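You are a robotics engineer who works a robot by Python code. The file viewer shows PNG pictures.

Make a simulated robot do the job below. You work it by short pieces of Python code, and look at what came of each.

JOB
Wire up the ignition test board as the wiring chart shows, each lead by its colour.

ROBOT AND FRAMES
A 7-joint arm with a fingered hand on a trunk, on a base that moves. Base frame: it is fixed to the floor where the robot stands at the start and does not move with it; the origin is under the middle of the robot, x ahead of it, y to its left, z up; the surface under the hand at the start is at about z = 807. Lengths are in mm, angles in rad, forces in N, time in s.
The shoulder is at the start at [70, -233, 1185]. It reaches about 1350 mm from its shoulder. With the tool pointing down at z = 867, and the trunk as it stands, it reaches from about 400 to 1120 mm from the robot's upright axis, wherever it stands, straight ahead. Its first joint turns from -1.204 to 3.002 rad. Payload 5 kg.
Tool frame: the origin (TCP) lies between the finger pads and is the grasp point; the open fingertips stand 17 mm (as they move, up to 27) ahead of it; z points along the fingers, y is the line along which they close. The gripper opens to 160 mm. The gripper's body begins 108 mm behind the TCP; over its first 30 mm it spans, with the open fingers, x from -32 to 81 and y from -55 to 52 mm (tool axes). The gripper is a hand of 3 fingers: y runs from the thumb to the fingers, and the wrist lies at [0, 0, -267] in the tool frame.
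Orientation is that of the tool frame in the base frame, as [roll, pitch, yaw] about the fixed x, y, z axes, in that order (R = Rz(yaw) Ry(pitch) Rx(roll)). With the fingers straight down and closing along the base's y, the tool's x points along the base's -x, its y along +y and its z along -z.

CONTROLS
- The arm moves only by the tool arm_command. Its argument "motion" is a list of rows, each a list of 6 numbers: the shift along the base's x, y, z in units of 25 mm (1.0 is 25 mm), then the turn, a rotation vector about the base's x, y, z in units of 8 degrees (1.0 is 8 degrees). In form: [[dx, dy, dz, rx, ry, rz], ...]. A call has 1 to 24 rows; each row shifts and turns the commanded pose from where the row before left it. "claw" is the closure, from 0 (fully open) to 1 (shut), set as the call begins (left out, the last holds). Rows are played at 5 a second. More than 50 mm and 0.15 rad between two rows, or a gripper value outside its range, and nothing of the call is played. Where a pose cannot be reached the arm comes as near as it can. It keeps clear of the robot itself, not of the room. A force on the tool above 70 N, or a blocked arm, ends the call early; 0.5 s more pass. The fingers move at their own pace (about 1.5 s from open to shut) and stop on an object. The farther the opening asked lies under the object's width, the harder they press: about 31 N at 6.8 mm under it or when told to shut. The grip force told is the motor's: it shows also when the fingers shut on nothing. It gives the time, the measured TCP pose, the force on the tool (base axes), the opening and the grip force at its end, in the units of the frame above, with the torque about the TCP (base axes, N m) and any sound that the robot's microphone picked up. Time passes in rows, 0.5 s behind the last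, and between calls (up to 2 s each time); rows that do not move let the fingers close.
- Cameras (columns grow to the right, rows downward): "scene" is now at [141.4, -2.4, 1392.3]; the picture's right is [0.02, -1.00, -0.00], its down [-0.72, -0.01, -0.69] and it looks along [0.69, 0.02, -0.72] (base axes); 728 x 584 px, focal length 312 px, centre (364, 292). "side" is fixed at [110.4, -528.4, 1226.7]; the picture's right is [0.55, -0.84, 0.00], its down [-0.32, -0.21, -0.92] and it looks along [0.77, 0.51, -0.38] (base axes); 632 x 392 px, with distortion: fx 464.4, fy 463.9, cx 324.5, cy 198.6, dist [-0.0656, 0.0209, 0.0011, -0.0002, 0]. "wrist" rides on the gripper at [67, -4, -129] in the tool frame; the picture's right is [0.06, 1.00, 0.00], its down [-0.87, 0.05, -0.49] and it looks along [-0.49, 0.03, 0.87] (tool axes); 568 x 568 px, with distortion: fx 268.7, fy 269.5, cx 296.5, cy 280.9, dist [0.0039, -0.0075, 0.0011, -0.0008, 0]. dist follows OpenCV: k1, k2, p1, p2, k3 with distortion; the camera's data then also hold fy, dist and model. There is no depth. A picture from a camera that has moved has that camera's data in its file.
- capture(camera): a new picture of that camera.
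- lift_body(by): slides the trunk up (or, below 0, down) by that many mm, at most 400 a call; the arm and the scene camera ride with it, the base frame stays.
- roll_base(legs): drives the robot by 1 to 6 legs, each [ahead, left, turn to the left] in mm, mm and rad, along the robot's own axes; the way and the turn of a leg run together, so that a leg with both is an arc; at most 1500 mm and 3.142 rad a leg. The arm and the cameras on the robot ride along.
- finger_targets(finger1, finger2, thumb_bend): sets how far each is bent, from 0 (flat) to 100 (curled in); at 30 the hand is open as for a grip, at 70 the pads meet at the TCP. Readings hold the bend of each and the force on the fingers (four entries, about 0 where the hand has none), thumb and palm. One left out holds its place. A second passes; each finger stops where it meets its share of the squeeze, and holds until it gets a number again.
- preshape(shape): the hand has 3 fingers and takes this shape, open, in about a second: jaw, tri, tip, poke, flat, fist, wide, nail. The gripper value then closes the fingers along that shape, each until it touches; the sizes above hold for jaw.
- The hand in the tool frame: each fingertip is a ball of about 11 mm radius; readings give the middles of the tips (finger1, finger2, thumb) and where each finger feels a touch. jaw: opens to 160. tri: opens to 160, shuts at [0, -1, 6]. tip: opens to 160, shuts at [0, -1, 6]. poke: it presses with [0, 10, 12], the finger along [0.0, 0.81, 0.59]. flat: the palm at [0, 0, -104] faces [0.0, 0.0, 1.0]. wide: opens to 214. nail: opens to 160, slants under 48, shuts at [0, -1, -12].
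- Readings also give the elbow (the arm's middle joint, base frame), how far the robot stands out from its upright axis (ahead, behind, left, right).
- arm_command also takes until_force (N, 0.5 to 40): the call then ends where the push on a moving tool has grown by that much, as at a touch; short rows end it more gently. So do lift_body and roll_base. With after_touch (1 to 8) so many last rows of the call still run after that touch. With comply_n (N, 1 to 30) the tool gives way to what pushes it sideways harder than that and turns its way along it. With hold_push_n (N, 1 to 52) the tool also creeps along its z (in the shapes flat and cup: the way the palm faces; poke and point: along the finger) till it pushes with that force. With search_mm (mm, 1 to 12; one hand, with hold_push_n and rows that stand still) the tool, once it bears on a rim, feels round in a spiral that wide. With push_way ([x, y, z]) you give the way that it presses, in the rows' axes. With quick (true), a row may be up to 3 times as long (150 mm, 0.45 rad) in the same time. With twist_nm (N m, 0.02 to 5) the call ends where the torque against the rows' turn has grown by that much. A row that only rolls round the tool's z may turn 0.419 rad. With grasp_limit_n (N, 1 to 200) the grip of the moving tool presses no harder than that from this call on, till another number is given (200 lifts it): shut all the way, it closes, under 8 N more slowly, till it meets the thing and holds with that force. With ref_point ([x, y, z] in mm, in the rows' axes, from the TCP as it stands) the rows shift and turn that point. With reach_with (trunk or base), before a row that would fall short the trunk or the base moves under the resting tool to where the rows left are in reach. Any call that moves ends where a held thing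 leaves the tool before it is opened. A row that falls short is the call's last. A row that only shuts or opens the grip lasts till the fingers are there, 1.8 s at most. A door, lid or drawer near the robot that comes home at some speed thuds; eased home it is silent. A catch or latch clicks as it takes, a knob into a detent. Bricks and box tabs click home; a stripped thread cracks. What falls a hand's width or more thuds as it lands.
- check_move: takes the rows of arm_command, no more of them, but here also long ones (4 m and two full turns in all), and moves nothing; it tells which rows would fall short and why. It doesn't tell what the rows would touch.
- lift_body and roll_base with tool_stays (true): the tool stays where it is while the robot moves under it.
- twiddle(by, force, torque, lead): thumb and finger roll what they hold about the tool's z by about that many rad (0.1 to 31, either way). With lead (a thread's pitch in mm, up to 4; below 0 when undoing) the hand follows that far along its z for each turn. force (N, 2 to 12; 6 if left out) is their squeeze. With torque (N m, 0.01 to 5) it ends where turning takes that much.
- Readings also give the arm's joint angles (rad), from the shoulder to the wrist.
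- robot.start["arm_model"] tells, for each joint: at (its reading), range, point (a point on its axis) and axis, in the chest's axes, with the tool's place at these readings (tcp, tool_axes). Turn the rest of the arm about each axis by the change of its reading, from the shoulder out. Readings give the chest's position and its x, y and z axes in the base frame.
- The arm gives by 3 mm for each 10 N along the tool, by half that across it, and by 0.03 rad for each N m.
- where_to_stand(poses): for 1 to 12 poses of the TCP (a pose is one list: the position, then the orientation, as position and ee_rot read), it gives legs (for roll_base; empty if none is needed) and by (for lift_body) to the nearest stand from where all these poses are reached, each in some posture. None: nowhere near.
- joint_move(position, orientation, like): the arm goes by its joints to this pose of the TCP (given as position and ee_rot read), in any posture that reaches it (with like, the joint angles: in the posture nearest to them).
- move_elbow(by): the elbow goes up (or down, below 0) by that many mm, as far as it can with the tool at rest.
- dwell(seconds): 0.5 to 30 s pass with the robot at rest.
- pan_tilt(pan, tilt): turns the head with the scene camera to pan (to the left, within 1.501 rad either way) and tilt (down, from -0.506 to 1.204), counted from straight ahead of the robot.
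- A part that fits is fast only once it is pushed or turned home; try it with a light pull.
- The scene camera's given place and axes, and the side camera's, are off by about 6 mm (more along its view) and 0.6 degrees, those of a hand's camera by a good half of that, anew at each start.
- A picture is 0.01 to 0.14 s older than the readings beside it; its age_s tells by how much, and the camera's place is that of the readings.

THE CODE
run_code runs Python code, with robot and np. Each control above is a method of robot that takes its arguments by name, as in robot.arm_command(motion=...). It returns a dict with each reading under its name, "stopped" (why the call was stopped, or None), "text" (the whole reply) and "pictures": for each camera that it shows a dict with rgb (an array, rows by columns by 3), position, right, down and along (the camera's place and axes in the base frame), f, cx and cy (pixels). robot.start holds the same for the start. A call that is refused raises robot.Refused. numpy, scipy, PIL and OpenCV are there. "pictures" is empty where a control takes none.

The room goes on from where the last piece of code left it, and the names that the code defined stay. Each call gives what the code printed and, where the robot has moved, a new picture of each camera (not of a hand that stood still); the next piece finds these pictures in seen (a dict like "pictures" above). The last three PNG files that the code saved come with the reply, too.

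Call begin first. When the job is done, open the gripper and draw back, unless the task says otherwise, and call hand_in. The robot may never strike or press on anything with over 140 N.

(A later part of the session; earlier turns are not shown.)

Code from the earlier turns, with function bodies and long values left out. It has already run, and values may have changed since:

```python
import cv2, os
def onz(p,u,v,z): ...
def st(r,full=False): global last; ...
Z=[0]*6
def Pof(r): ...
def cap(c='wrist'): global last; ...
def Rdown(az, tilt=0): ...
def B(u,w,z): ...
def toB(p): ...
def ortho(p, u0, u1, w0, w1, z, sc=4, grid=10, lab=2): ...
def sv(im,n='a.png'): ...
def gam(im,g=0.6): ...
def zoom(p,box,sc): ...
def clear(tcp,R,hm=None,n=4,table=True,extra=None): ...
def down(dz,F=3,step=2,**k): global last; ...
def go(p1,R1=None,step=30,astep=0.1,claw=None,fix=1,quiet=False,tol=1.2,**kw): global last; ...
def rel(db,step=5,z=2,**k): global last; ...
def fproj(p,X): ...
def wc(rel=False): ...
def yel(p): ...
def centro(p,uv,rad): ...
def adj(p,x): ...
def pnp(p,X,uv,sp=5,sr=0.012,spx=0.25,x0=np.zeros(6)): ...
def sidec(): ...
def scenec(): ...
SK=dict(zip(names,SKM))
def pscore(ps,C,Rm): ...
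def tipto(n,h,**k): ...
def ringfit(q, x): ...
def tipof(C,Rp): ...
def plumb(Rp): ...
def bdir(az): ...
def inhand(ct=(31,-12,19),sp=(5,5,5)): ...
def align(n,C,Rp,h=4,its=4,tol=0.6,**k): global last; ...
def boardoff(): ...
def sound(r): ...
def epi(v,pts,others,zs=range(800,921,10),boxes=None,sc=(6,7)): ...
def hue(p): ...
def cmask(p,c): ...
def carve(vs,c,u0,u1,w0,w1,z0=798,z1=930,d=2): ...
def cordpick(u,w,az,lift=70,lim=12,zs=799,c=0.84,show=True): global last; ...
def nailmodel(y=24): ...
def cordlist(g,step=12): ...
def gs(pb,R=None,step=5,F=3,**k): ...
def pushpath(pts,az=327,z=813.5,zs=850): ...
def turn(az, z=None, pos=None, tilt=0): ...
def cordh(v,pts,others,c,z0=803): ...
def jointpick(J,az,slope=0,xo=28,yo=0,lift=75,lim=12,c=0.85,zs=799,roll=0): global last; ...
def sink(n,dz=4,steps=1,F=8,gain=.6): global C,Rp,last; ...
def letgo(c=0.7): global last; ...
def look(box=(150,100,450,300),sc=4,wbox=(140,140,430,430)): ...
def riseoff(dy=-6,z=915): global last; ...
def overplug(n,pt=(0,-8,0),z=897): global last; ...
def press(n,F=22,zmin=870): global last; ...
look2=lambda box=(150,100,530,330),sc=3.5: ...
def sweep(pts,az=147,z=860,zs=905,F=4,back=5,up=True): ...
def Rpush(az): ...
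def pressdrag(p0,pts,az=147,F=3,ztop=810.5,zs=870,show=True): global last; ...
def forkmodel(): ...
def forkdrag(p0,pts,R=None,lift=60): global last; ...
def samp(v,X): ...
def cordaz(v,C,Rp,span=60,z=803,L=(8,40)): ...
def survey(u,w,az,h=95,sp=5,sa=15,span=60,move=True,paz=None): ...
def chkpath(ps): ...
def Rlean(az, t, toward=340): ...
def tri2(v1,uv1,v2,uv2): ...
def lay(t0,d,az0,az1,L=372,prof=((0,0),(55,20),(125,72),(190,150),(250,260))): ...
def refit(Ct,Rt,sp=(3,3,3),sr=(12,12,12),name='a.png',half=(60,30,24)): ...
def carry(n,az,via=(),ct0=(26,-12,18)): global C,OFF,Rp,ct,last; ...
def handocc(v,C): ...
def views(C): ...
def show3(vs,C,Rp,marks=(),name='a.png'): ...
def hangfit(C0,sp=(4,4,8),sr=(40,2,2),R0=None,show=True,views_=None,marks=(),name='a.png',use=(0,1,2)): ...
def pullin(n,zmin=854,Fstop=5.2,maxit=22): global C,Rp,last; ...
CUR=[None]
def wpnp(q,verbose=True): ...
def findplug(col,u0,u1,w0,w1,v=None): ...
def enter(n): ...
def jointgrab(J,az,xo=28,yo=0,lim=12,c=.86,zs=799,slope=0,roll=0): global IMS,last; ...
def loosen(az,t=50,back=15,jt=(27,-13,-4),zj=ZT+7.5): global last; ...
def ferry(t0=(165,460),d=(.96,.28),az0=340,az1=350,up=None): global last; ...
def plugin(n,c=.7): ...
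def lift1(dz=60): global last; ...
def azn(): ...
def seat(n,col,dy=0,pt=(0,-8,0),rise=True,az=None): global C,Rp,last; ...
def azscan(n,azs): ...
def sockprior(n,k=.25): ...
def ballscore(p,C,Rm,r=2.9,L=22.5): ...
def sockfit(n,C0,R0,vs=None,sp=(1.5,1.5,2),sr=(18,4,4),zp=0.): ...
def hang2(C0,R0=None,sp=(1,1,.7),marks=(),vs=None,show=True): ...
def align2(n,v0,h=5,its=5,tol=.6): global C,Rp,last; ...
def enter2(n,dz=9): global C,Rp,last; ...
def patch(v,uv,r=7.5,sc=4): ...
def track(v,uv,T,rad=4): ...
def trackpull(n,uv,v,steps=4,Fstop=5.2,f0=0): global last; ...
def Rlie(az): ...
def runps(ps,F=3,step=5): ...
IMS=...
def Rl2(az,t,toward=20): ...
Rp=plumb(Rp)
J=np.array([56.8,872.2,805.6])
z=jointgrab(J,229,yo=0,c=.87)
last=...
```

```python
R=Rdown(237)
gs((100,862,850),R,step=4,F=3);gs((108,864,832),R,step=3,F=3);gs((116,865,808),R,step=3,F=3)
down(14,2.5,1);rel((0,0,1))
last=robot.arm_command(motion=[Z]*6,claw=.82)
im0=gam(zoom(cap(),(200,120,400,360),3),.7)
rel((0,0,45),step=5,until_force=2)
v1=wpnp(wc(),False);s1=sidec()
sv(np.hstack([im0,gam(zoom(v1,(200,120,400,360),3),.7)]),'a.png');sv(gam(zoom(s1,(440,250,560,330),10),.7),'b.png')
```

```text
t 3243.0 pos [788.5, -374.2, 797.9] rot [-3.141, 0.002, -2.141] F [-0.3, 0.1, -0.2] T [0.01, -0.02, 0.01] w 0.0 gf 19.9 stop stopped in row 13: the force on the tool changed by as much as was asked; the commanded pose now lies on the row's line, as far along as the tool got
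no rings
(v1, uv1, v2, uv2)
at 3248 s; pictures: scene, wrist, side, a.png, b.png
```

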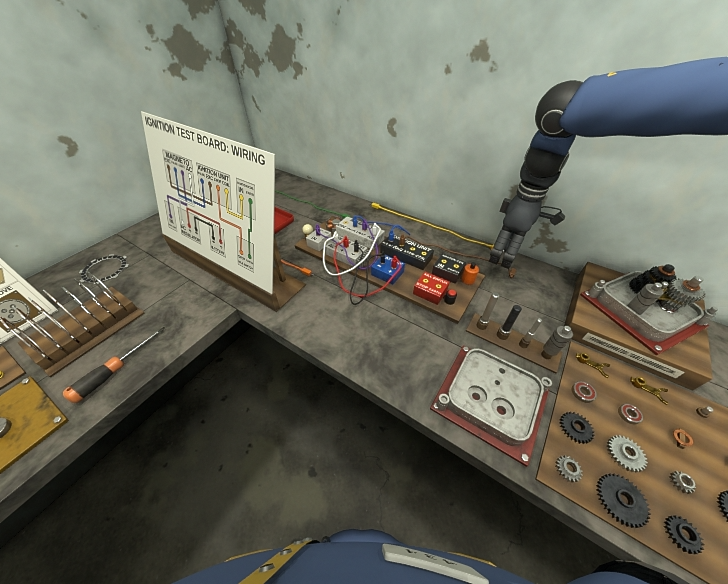

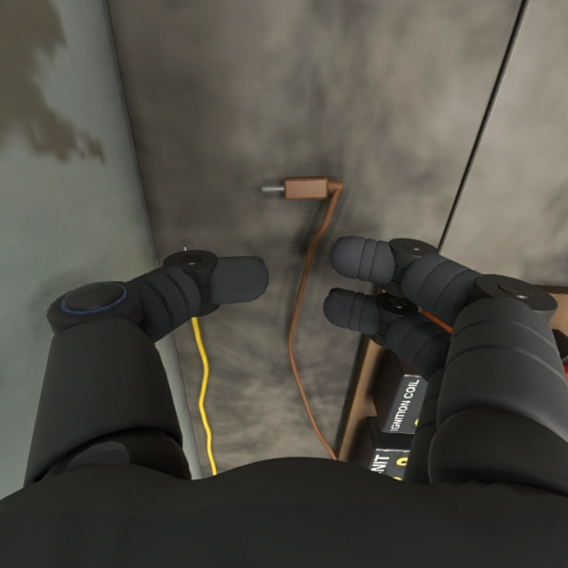

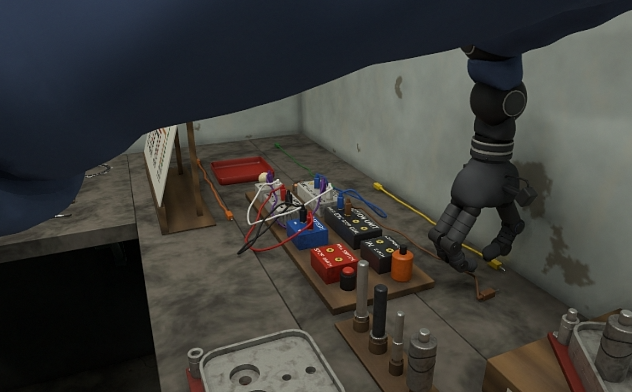

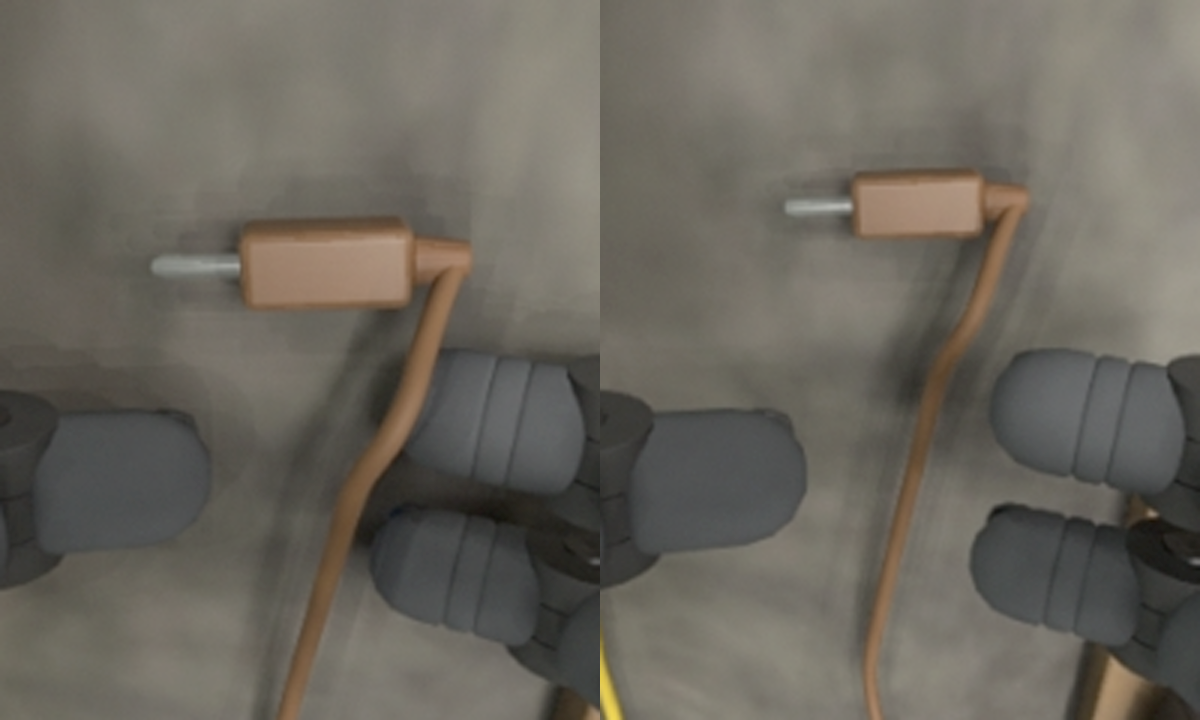

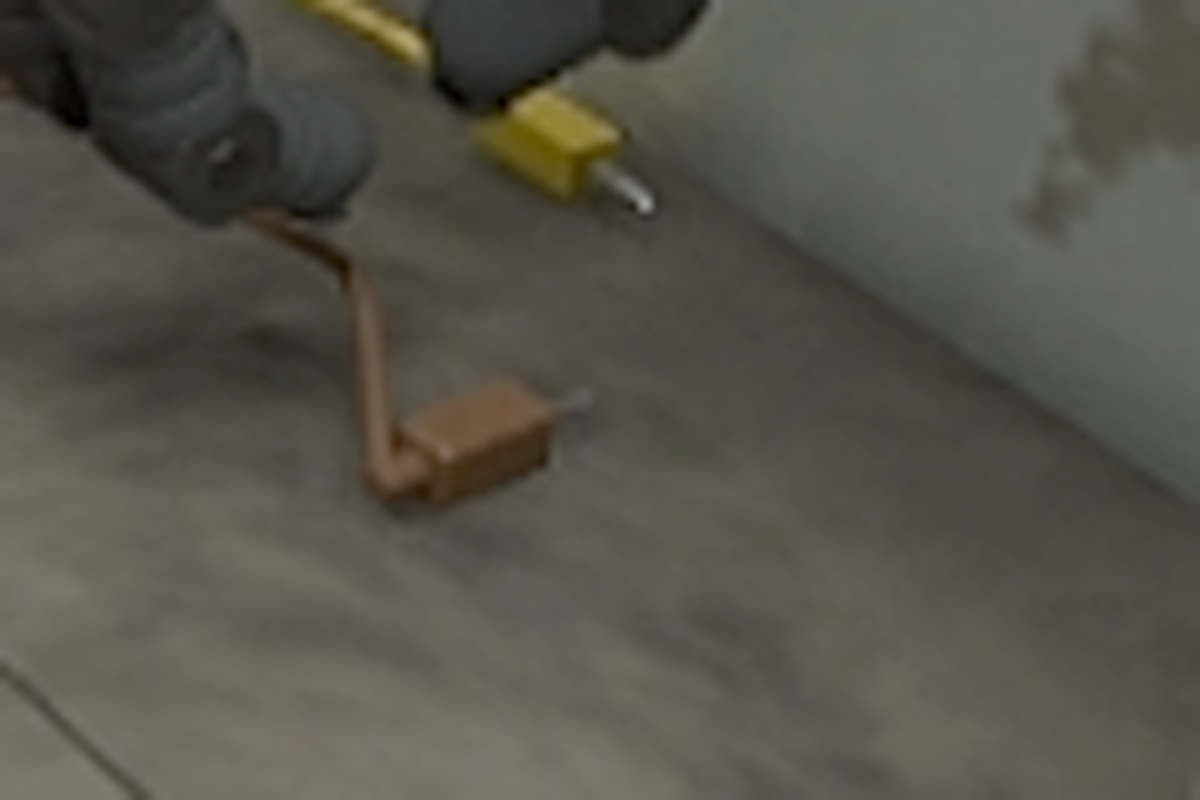

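```python
def ray(v,uv):
    d=onz(v,*uv,800.)-v['position'];return v['position'],d/np.linalg.norm(d)
def dens(P,n=40):
    P=np.array(P,float);return np.vstack([np.linspace(P[i],P[i+1],n,endpoint=False) for i in range(len(P)-1)]+[P[-1:]])
def curve3(v1,P1,v2,P2):
    # for each point of P1 (view 1) the best matching point on polyline P2 (view 2)
    Q=dens(P2);out=[]
    for p in P1:
        r=[tri2(v1,p,v2,q) for q in Q];k=int(np.argmin([sum(x[1]) for x in r]));out.append(r[k][0]);print(np.round(p,1),np.round(Q[k],1),toB(r[k][0]),r[k][1])
    return np.array(out)
Wp=np.array([(1018,200),(995,260),(968,325),(945,365),(932,410),(918,465)],float);Wp=(Wp-[600,0])/3+[200,120]-.5
Sp=np.array([(385,480),(372,380),(358,290),(345,262),(290,235),(245,215)],float)/10+[440,250]-.5
X=curve3(v1,Wp,s1,Sp)
sc1=scenec();sv(gam(zoom(sc1,(470,240,550,295),14),.7),'b.png')
for z in (805,815,825): print(z,[tuple(np.round(toB(onz(v1,*p,z))[:2],1)) for p in Wp])
```

```text
Traceback (most recent call last):
  File "code204", line 13, in <module>
    X=curve3(v1,Wp,s1,Sp)
  File "code204", line 9, in curve3
    r=[tri2(v1,p,v2,q) for q in Q];k=int(np.argmin([sum(x[1]) for x in r]));out.append(r[k][0]);print(np.round(p,1),np.round(Q[k],1),toB(r[k][0]),r[k][1])
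       ~~~~^^^^^^^^^^^
  File "code108", line 6, in tri2
    d=onz(v,*uv,800.)-v['position'];o.append((v['position'],d/np.linalg.norm(d)))
      ~~~^^^^^^^^^^^^
  File "code2", line 16, in onz
    o,r=ray(p,u,v); return o+r*(z-o[2])/r[2]
        ~~~^^^^^^^
TypeError: ray() takes 2 positional arguments but 3 were given
at 3248 s; pictures: none, as the robot has not moved
```

```python
import linecache
src=''.join(linecache.getlines('code2'));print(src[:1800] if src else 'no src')
def ray(p,u,v):
    K=np.array([[p['f'],0,p['cx']],[0,p.get('fy',p['f']),p['cy']],[0,0,1.]])
    x,y=cv2.undistortPoints(np.array([[[u,v]]],float),K,np.array(p.get('dist',np.zeros(5)),float))[0,0]
    r=np.array(p['right'])*x+np.array(p['down'])*y+np.array(p['along'])
    return np.array(p['position'],float),r/np.linalg.norm(r)
for vv in (v1,s1,scenec()):
    P=B(90,860,806);print(onz(vv,*fproj(vv,P),806)-P)
```

```text
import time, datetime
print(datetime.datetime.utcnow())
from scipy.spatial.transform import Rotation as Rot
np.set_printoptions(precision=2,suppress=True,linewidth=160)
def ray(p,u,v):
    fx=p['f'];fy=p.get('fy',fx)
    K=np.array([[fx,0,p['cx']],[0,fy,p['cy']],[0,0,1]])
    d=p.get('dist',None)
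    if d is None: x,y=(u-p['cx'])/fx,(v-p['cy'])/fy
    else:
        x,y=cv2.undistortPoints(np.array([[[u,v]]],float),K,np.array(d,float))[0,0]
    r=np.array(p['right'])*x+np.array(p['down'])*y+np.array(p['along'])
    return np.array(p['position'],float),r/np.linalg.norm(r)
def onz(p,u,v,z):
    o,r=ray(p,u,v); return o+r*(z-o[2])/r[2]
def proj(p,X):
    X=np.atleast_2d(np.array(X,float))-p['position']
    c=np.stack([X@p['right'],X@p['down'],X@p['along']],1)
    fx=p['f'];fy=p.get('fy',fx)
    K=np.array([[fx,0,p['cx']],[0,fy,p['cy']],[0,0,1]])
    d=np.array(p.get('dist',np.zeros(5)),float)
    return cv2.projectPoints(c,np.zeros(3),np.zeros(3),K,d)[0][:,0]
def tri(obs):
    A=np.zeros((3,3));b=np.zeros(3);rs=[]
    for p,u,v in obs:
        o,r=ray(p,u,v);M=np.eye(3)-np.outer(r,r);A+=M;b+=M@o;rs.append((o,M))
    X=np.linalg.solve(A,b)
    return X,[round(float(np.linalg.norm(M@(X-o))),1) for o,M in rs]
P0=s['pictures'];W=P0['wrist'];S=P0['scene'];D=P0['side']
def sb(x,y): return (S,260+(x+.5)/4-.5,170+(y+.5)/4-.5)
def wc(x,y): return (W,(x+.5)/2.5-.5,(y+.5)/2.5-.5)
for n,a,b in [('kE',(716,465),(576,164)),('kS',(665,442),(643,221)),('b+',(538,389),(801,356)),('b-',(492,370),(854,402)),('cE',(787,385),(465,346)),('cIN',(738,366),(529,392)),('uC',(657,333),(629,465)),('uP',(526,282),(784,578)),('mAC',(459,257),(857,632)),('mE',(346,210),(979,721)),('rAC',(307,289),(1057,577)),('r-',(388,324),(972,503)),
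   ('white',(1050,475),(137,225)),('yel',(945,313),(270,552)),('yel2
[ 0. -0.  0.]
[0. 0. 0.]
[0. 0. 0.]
at 3248 s; pictures: none, as the robot has not moved
```

```python
X=curve3(v1,Wp,s1,Sp)
sc1=scenec();sv(gam(zoom(sc1,(470,240,550,295),14),.7),'b.png')
for z in (805,815,825): print(z,[tuple(map(float,np.round(toB(onz(v1,*p,z))[:2],1))) for p in Wp])
```

```text
[338.8 186.2] [478.  297.5] [ 74.96 842.91 808.74] [0.1, 0.1]
[331.2 206.2] [476.9 288.8] [ 84.74 847.24 817.95] [0.0, 0.0]
[322.2 227.8] [475.5 279.8] [ 95.25 851.97 827.07] [0.0, 0.0]
[314.5 241.2] [474.2 276.2] [103.09 855.68 828.51] [0.0, 0.0]
[310.2 256.2] [470.4 273.9] [113.77 857.11 826.37] [0.1, 0.1]
[305.5 274.5] [464.9 271.4] [128.76 858.55 822.52] [0.0, 0.0]
805 [(75.5, 842.4), (88.0, 845.4), (102.5, 849.4), (112.2, 853.5), (123.5, 855.3), (138.2, 857.3)]
815 [(73.8, 843.9), (85.5, 846.8), (99.2, 850.6), (108.3, 854.4), (119.0, 856.2), (132.8, 858.0)]
825 [(72.1, 845.5), (83.1, 848.2), (95.9, 851.7), (104.5, 855.3), (114.5, 857.0), (127.5, 858.7)]
at 3248 s; pictures: b.png
```

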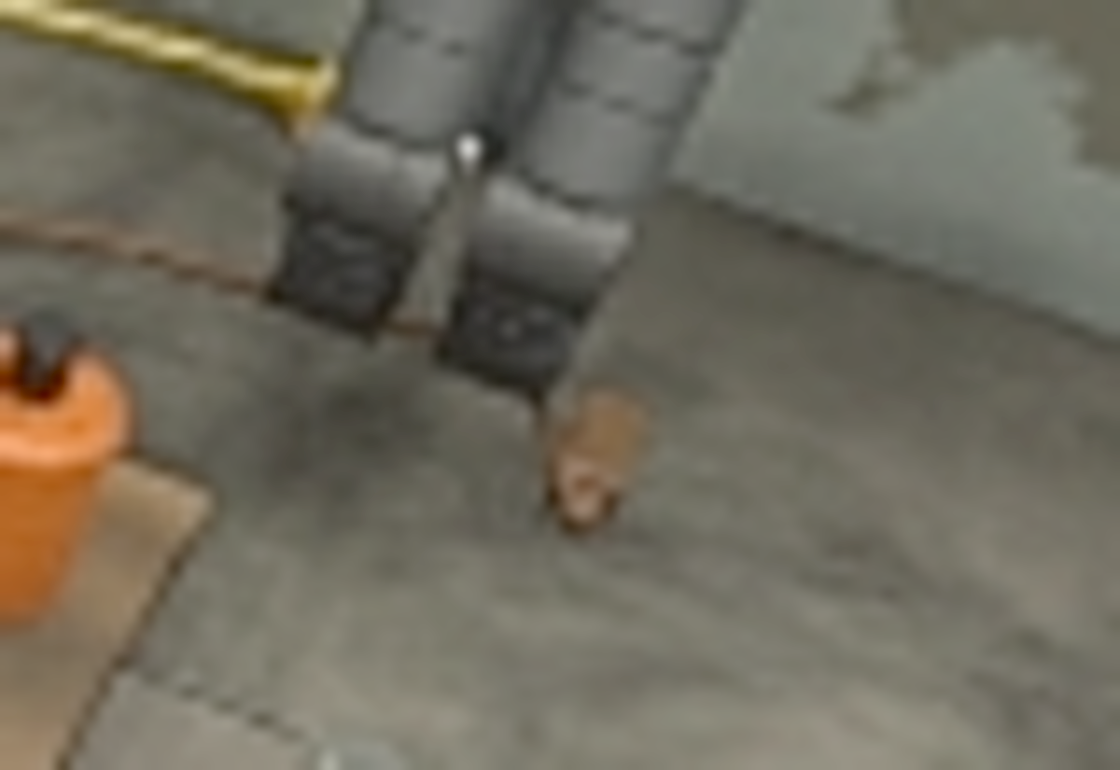

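```python
R=Rdown(217,20);mid=B(97.2,851.5,819.8);p=mid-R@np.array([0,0,-5.5])
print(toB(p),clear(p,R,nailmodel(22),n=3),chkpath([(toB(p)+[0,0,40],R),(toB(p),R)]))
last=robot.arm_command(motion=[Z]*3,claw=.87)
gs(toB(p)+[0,0,32],R,step=5,F=3);go(p+[0,0,14],R,step=3,quiet=True,tol=.7,fix=2,until_force=3);go(p,R,step=2,quiet=True,tol=.7,fix=2,until_force=2.5);st(last);print(toB(Pof(last)-p))
IMS=[gam(zoom(cap(),(222,150,372,320),3),.7)];sv(IMS[0],'a.png');sv(gam(zoom(sidec(),(430,235,550,315),10),.7),'b.png')
```

```text
[1, 2] every row is in reach

[ 98.98 852.23 814.63] [(11.3, 'table', 'f1_0'), (11.5, 'base', 'f2_0'), (31.8, 'sample', 'cam0')] True
t 3260.1 pos [767.9, -381.6, 815.0] rot [-3.14, 0.347, -2.494] F [0.9, -0.6, -0.3] T [-0.01, 0.01, 0.03] w 21.0 gf 0.1 stop None
[-0.44 -0.38  0.37]
at 3260 s; pictures: scene, wrist, side, a.png, b.png
```

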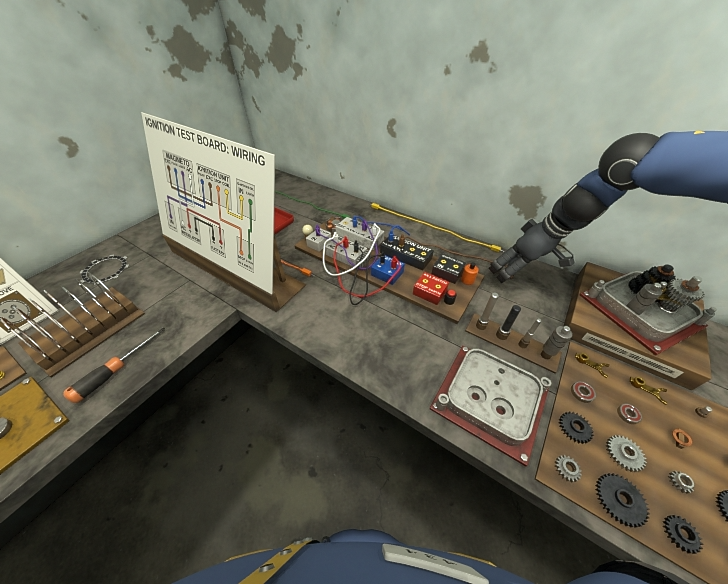

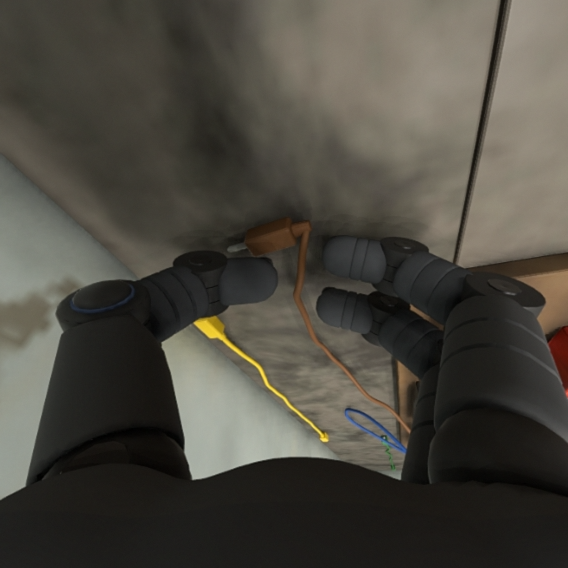

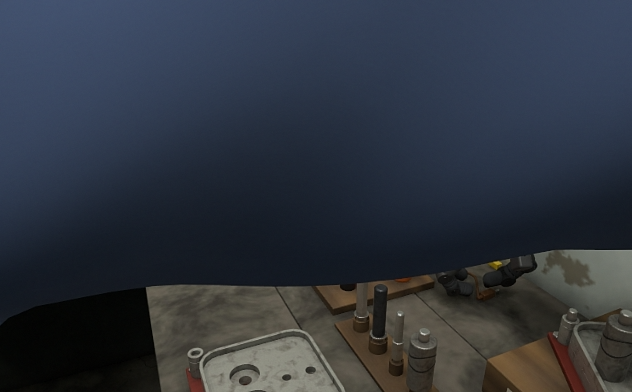

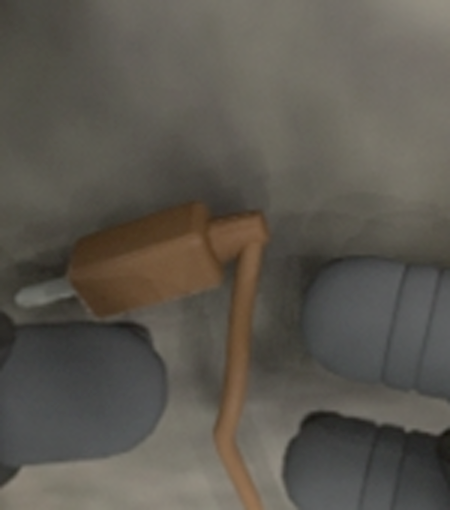

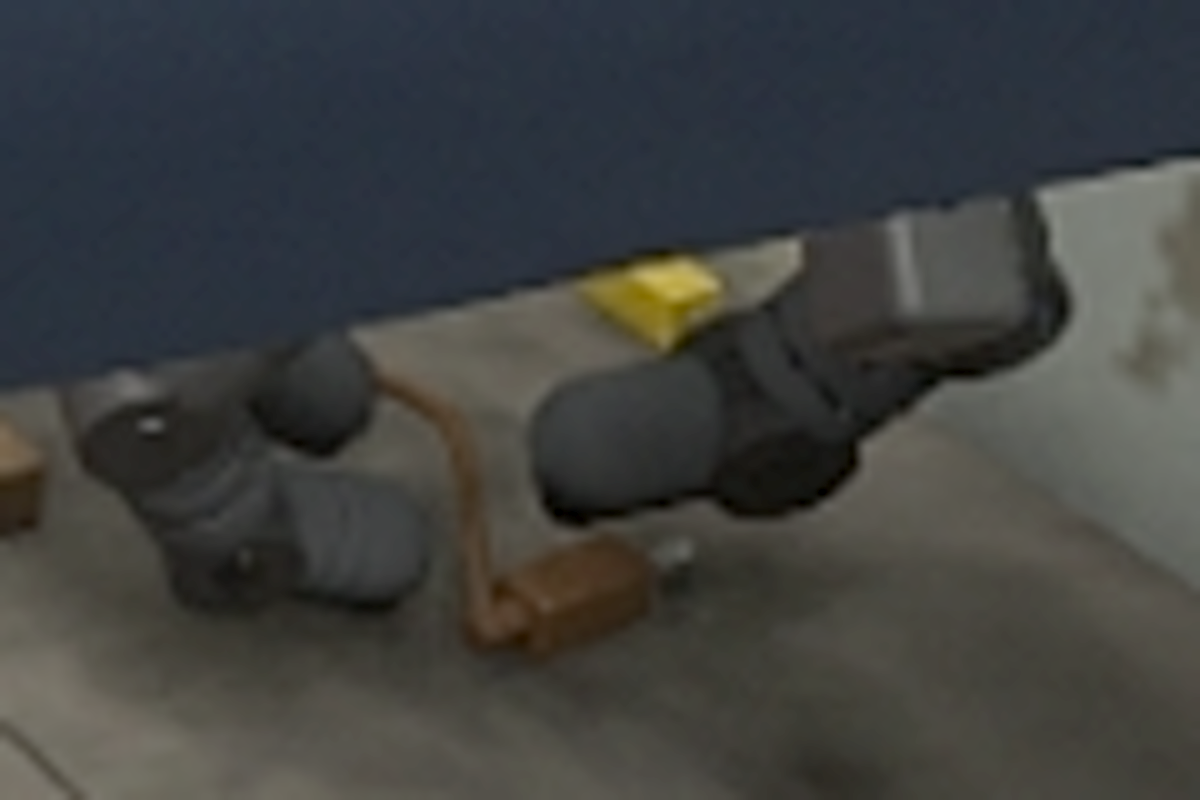

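```python
last=robot.arm_command(motion=[Z]*8,claw=1.0,grasp_limit_n=12);print(last['finger forces'],last['fingertips'])
IMS.append(gam(zoom(cap(),(222,150,372,320),3),.7));sv(np.hstack(IMS),'a.png');sv(gam(zoom(sidec(),(430,235,550,315),10),.7),'b.png')
```

```text
[0.0, 0.1, 0.1, 0.1, 0.0, 0.0] [[15.6, 5.9, -11.1], [-15.3, 5.0, -12.3], [-0.4, -9.8, -11.7]]
at 3263 s; pictures: scene, wrist, side, a.png, b.png
```

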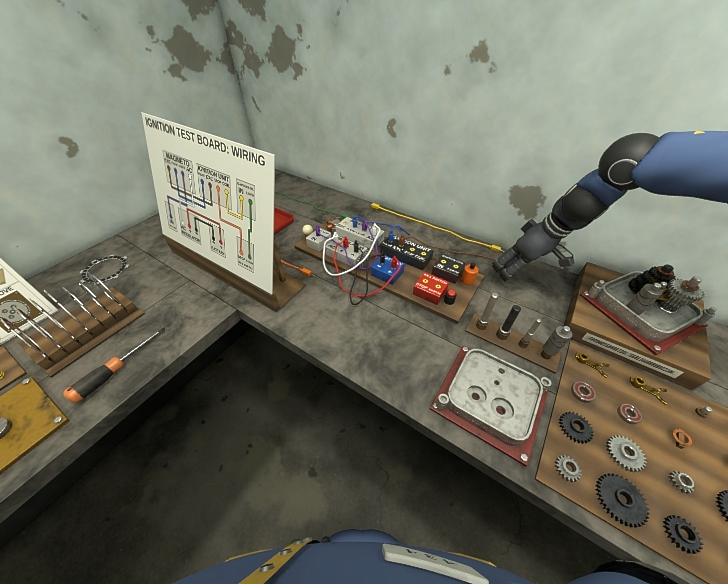

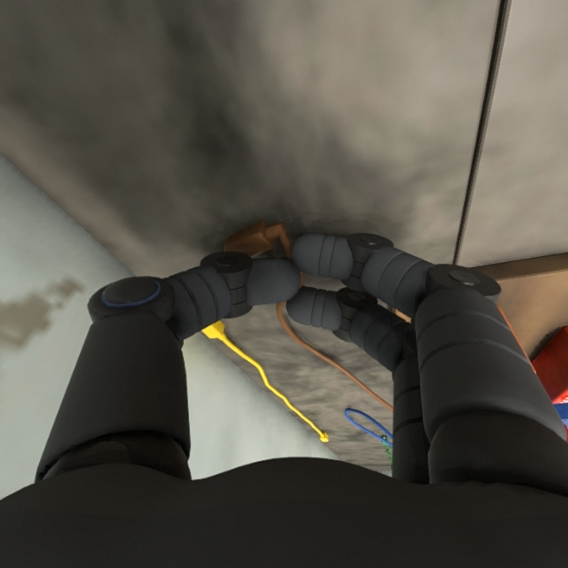

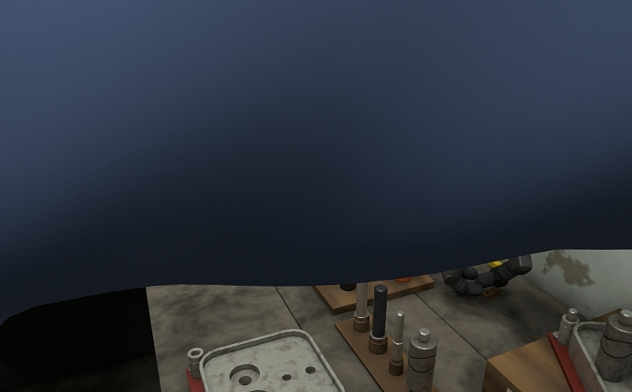

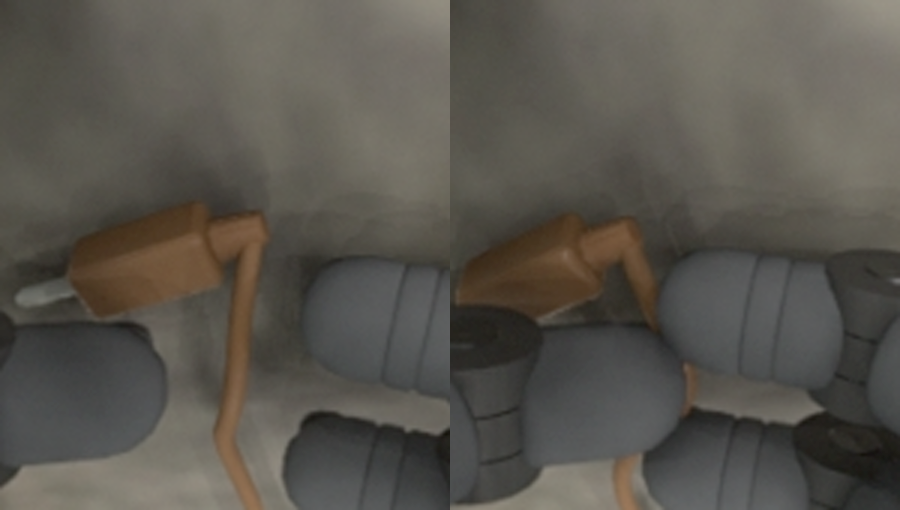

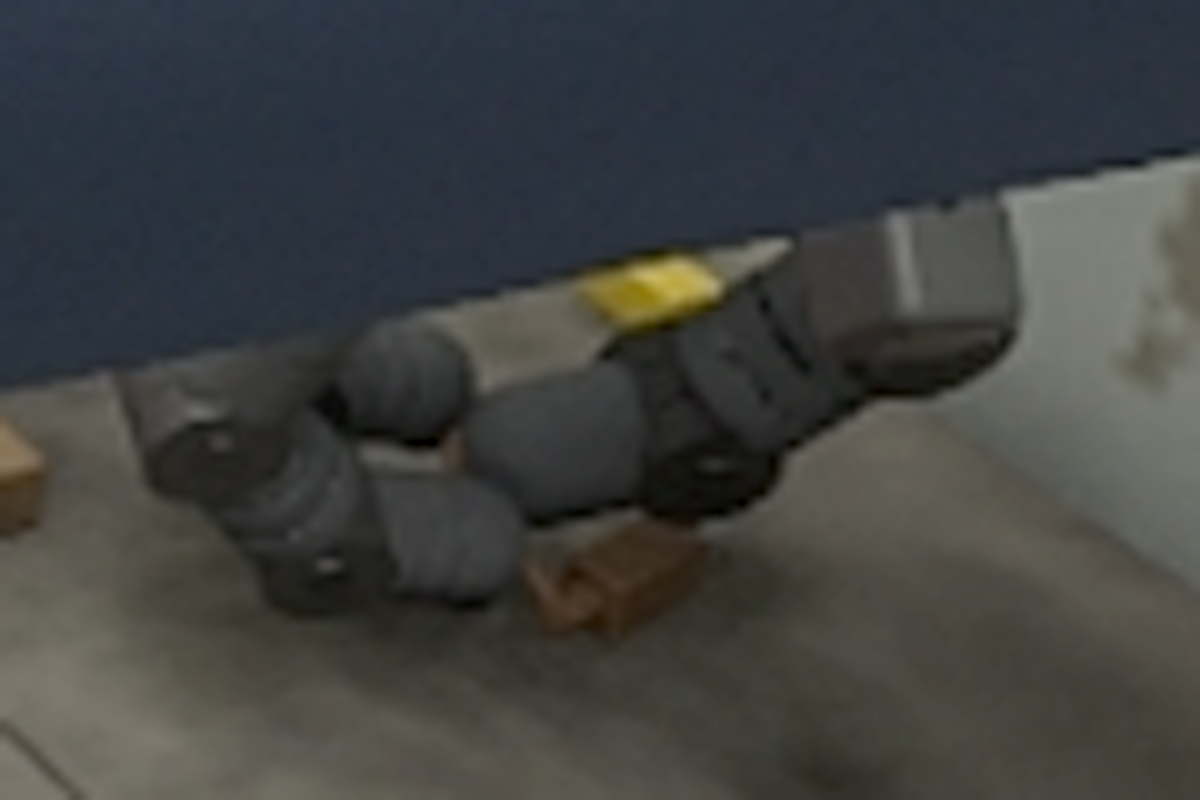

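```python
gs((102,853,835),Rdown(217,18),step=4,F=3);gs((125,855,885),Rdown(217),step=5,F=3)
last=robot.arm_command(motion=[Z]*6,claw=1.0,grasp_limit_n=20);st(last);print(last['fingertips'])
C,Rp=inhand((26,-12,16),sp=(3,3,3))
IMS.append(gam(zoom(cap(),(222,150,372,320),3),.7));sv(np.hstack(IMS[-2:]),'b.png')
```

```text
t 3269.1 pos [785.3, -360.9, 885.5] rot [-3.14, -0.005, -2.495] F [0.0, -0.3, -0.7] T [-0.03, -0.02, -0.02] w 0.1 gf 20.0 stop None
[[15.6, 5.9, -11.1], [-14.9, 4.0, -11.9], [-0.4, -9.8, -11.7]]
no rings
C [ 97.68 859.46 866.5 ] axis [-0.04  0.07 -1.  ] [2.57, 2.56] tool [ 24.5 -13.4  19.1]
in tool [ 24.48 -13.44  19.15]
at 3272 s; pictures: scene, wrist, side, a.png, b.png
```

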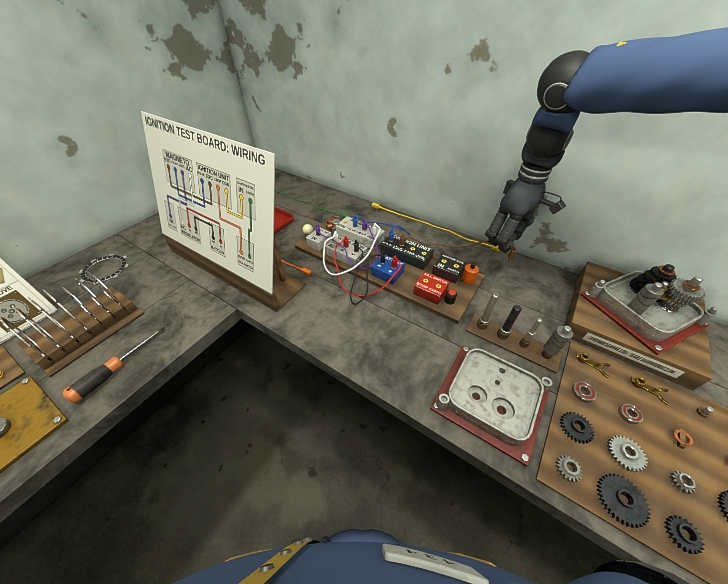

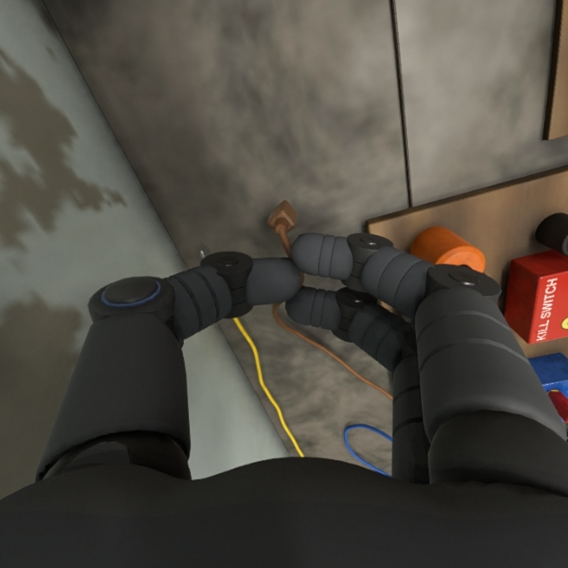

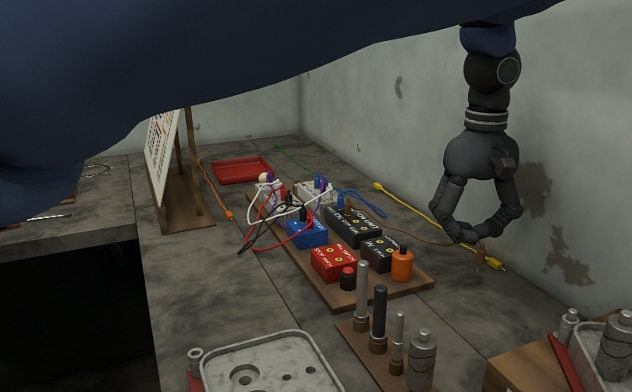

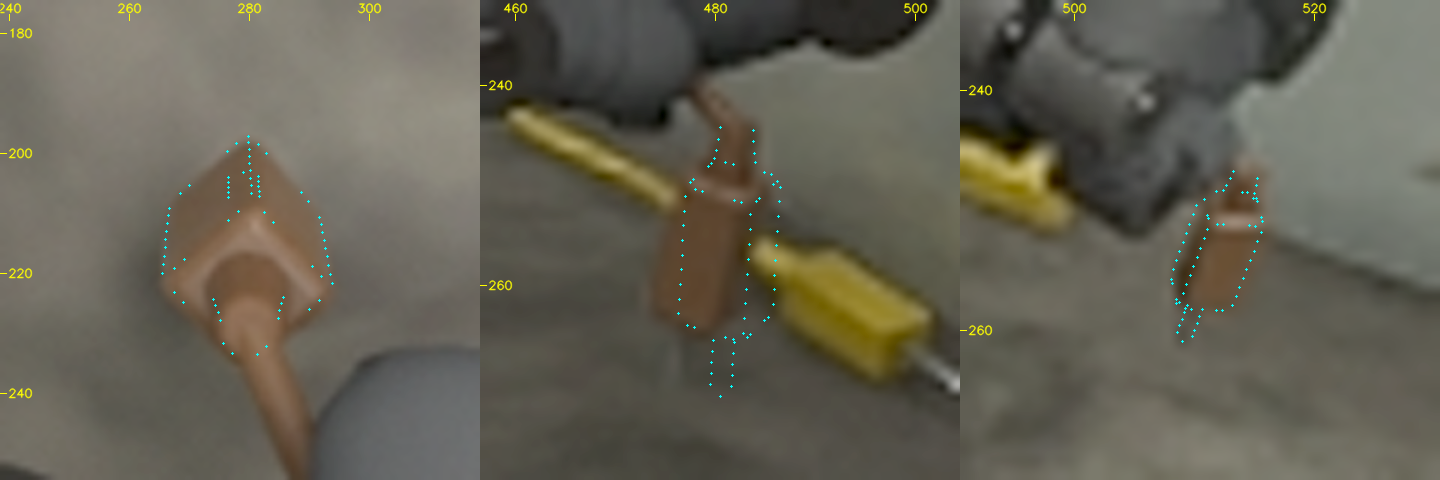

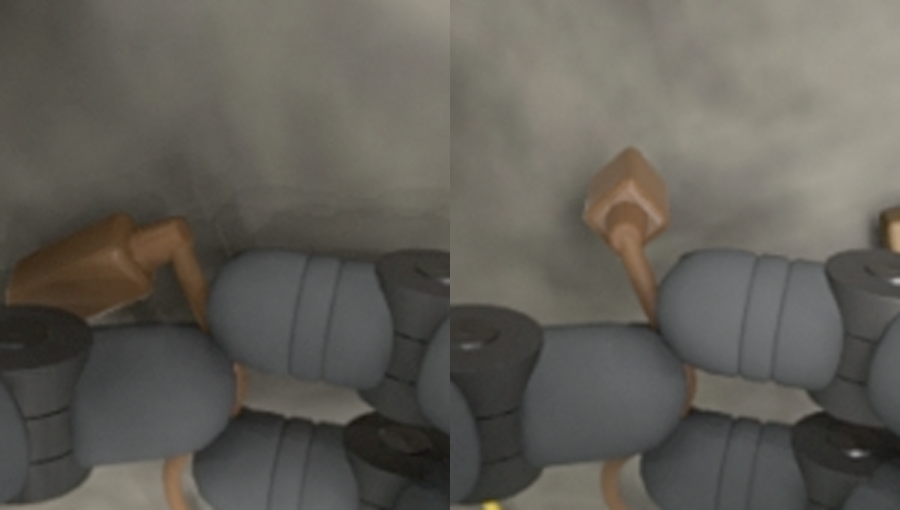

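```python
CUR[0]='mE'
ok=gs((230,858,975),Rdown(205),step=6,F=3) and gs((400,860,1000),Rdown(198),step=6,F=3) and gs((540,845,965),Rdown(195),step=6,F=3)
last=robot.dwell(seconds=2)
if ok: ok=carry('mE',195,ct0=(25,-12,18))
if ok: C,Rp=align('mE',C,Rp,h=5)
```

```text
no rings
C [514.57 835.99 948.76] axis [-0.01 -0.01 -1.  ] [5.14, 5.14] tool [ 23.8 -12.1  16.5]
in tool [ 23.82 -12.15  16.52]
[(8.5, 'mag', 'f1_0'), (19.1, 'rotor', 'f1_0'), (22.0, 'plug_mP', 'th0')] [(12.0, 'mag', 'th0'), (16.5, 'lampb', 'f1_0')]
no rings
C [557.65 756.62 891.35] axis [-0.01  0.01 -1.  ] [2.96, 2.86] tool [ 23.6 -12.1  17.4]
in tool [ 23.58 -12.14  17.43]
no rings
C [554.57 755.56 878.14] axis [-0. -0. -1.] [3.16, 3.16] tool [ 23.  -11.4  17.8]
  err [-1.48  0.02  3.67]
no rings
C [556.49 755.99 877.3 ] axis [-0.01 -0.01 -1.  ] [3.16, 3.16] tool [ 23.1 -11.8  18.9]
  err [0.44 0.46 2.83]
no rings
C [556.53 755.35 878.57] axis [-0.01 -0.01 -1.  ] [3.3, 3.3] tool [ 22.9 -12.3  17.7]
  err [ 0.48 -0.19  4.1 ]
at 3316 s; pictures: scene, wrist, side, a.png
```

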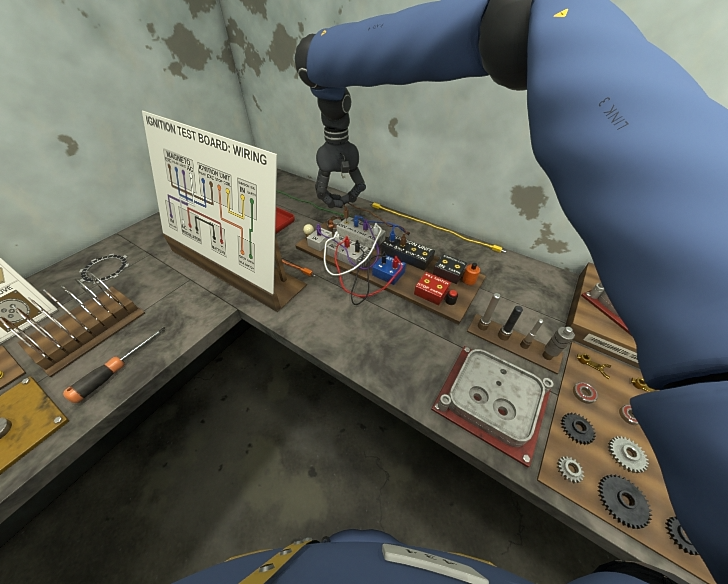

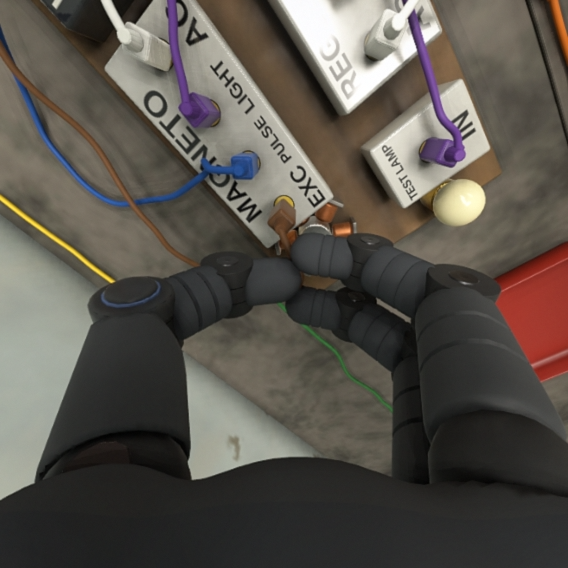

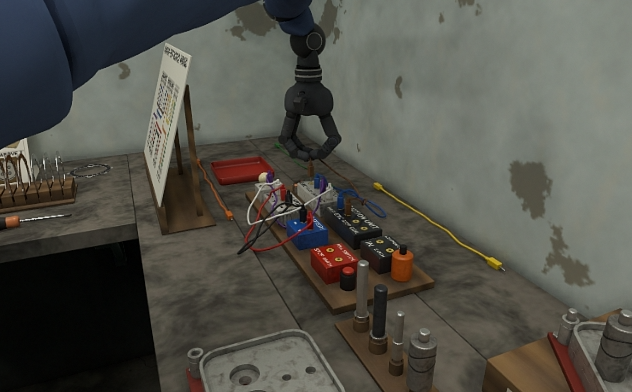

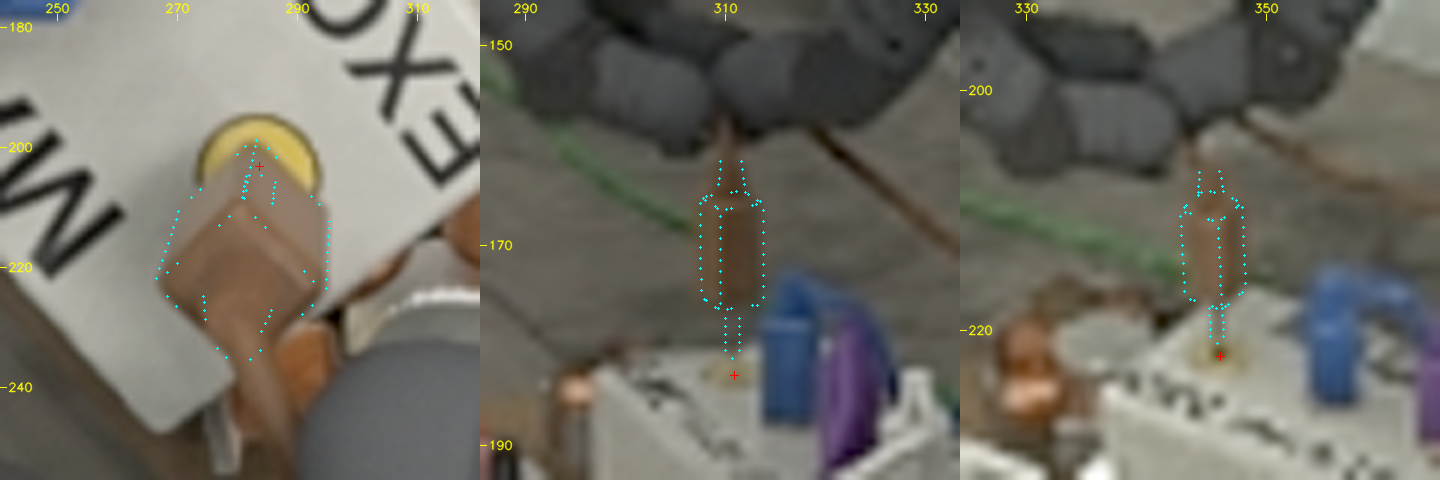

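```python
ok=plugin('mE',.75);print(ok)
```

```text
TCP [580.76 761.94 892.6 ] F [-0.36 -0.    0.6 ] None
no rings
C [555.81 755.39 873.76] axis [-0.01 -0.02 -1.  ] [3.52, 3.52] tool [ 22.9 -11.8  18.9]
   top err [-0.12  0.25] tip err [-0.39 -0.62 -0.7 ]
TCP [581.15 761.81 889.3 ] F [0.19 0.11 1.3 ] None
no rings
C [555.7  754.78 872.46] axis [ 0.01  0.01 -1.  ] [3.63, 3.63] tool [ 23.6 -11.8  16.9]
   top err [-0.59 -0.89] tip err [-0.08 -0.59 -2.01]
TCP [581.87 762.18 885.4 ] F [1.21 0.76 0.4 ] None
no rings
C [556.09 755.84 872.28] axis [ 0.    0.01 -1.  ] [3.67, 3.67] tool [ 23.4 -12.5  13.2]
   top err [-0.01  0.  ] tip err [ 0.09  0.66 -2.18]
entered True
no rings
z 882.4 F [-0.5  0.3  0.7] top [-3.3 -1. ] tip [ 0.2  0.1 -2. ] 3.8 
no rings
z 880.9 F [0.1 0.3 0.6] top [-0.1  0.1] tip [ 0.   0.2 -1.7] 3.75 
no rings
z 876.8 F [-0.4 -0.2  1.1] top [1.7 0. ] tip [ 0.3  0.3 -1.7] 3.98 
no rings
z 872.9 F [0.5 0.4 1. ] top [-0.1 -0.4] tip [-0.1  0.1 -1.9] 4.02 
no rings
z 870.3 F [-0.4  0.   1.8] top [0.1 0.7] tip [ 0.   0.  -2.3] 3.51 
no rings
z 868.5 F [0.3 0.1 1.9] top [2.2 0.8] tip [ 0.2  0.2 -2.8] 3.89 
no rings
z 866.2 F [ 0.5 -0.2  2.7] top [2.1 0.4] tip [-0.   0.3 -3.6] 3.86 
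no rings
z 864.9 F [ 0.1 -0.2  2.4] top [-1.2 -1. ] tip [ 0.1  0.4 -5.2] 3.65 
no rings
z 862.3 F [0.6 0.1 4.2] top [-0.8 -1.3] tip [ 0.1  0.1 -5.8] 3.57 
no rings
z 860.9 F [1.  0.  5.8] top [-2.  -1.5] tip [-0.2  0.1 -7. ] 3.57 
t 3333.5 pos [951.7, 69.8, 861.8] rot [-3.137, -0.002, -2.88] F [0.0, 0.5, 1.3] T [0.01, 0.01, 0.0] w 0.1 gf 20.0 stop None
t 3335.9 pos [951.8, 69.9, 861.6] rot [-3.139, -0.002, -2.88] F [0.0, -0.3, -0.3] T [0.01, 0.0, -0.01] w 40.0 gf 0.0 stop None
[[14.9, 30.0, -10.6], [-15.1, 31.4, -11.5], [-0.1, -32.2, -12.8]] [0.1, 0.1, 0.0, 0.0, 0.0, 0.1]
True
at 3336 s; pictures: scene, wrist, side, a.png, b.png
```

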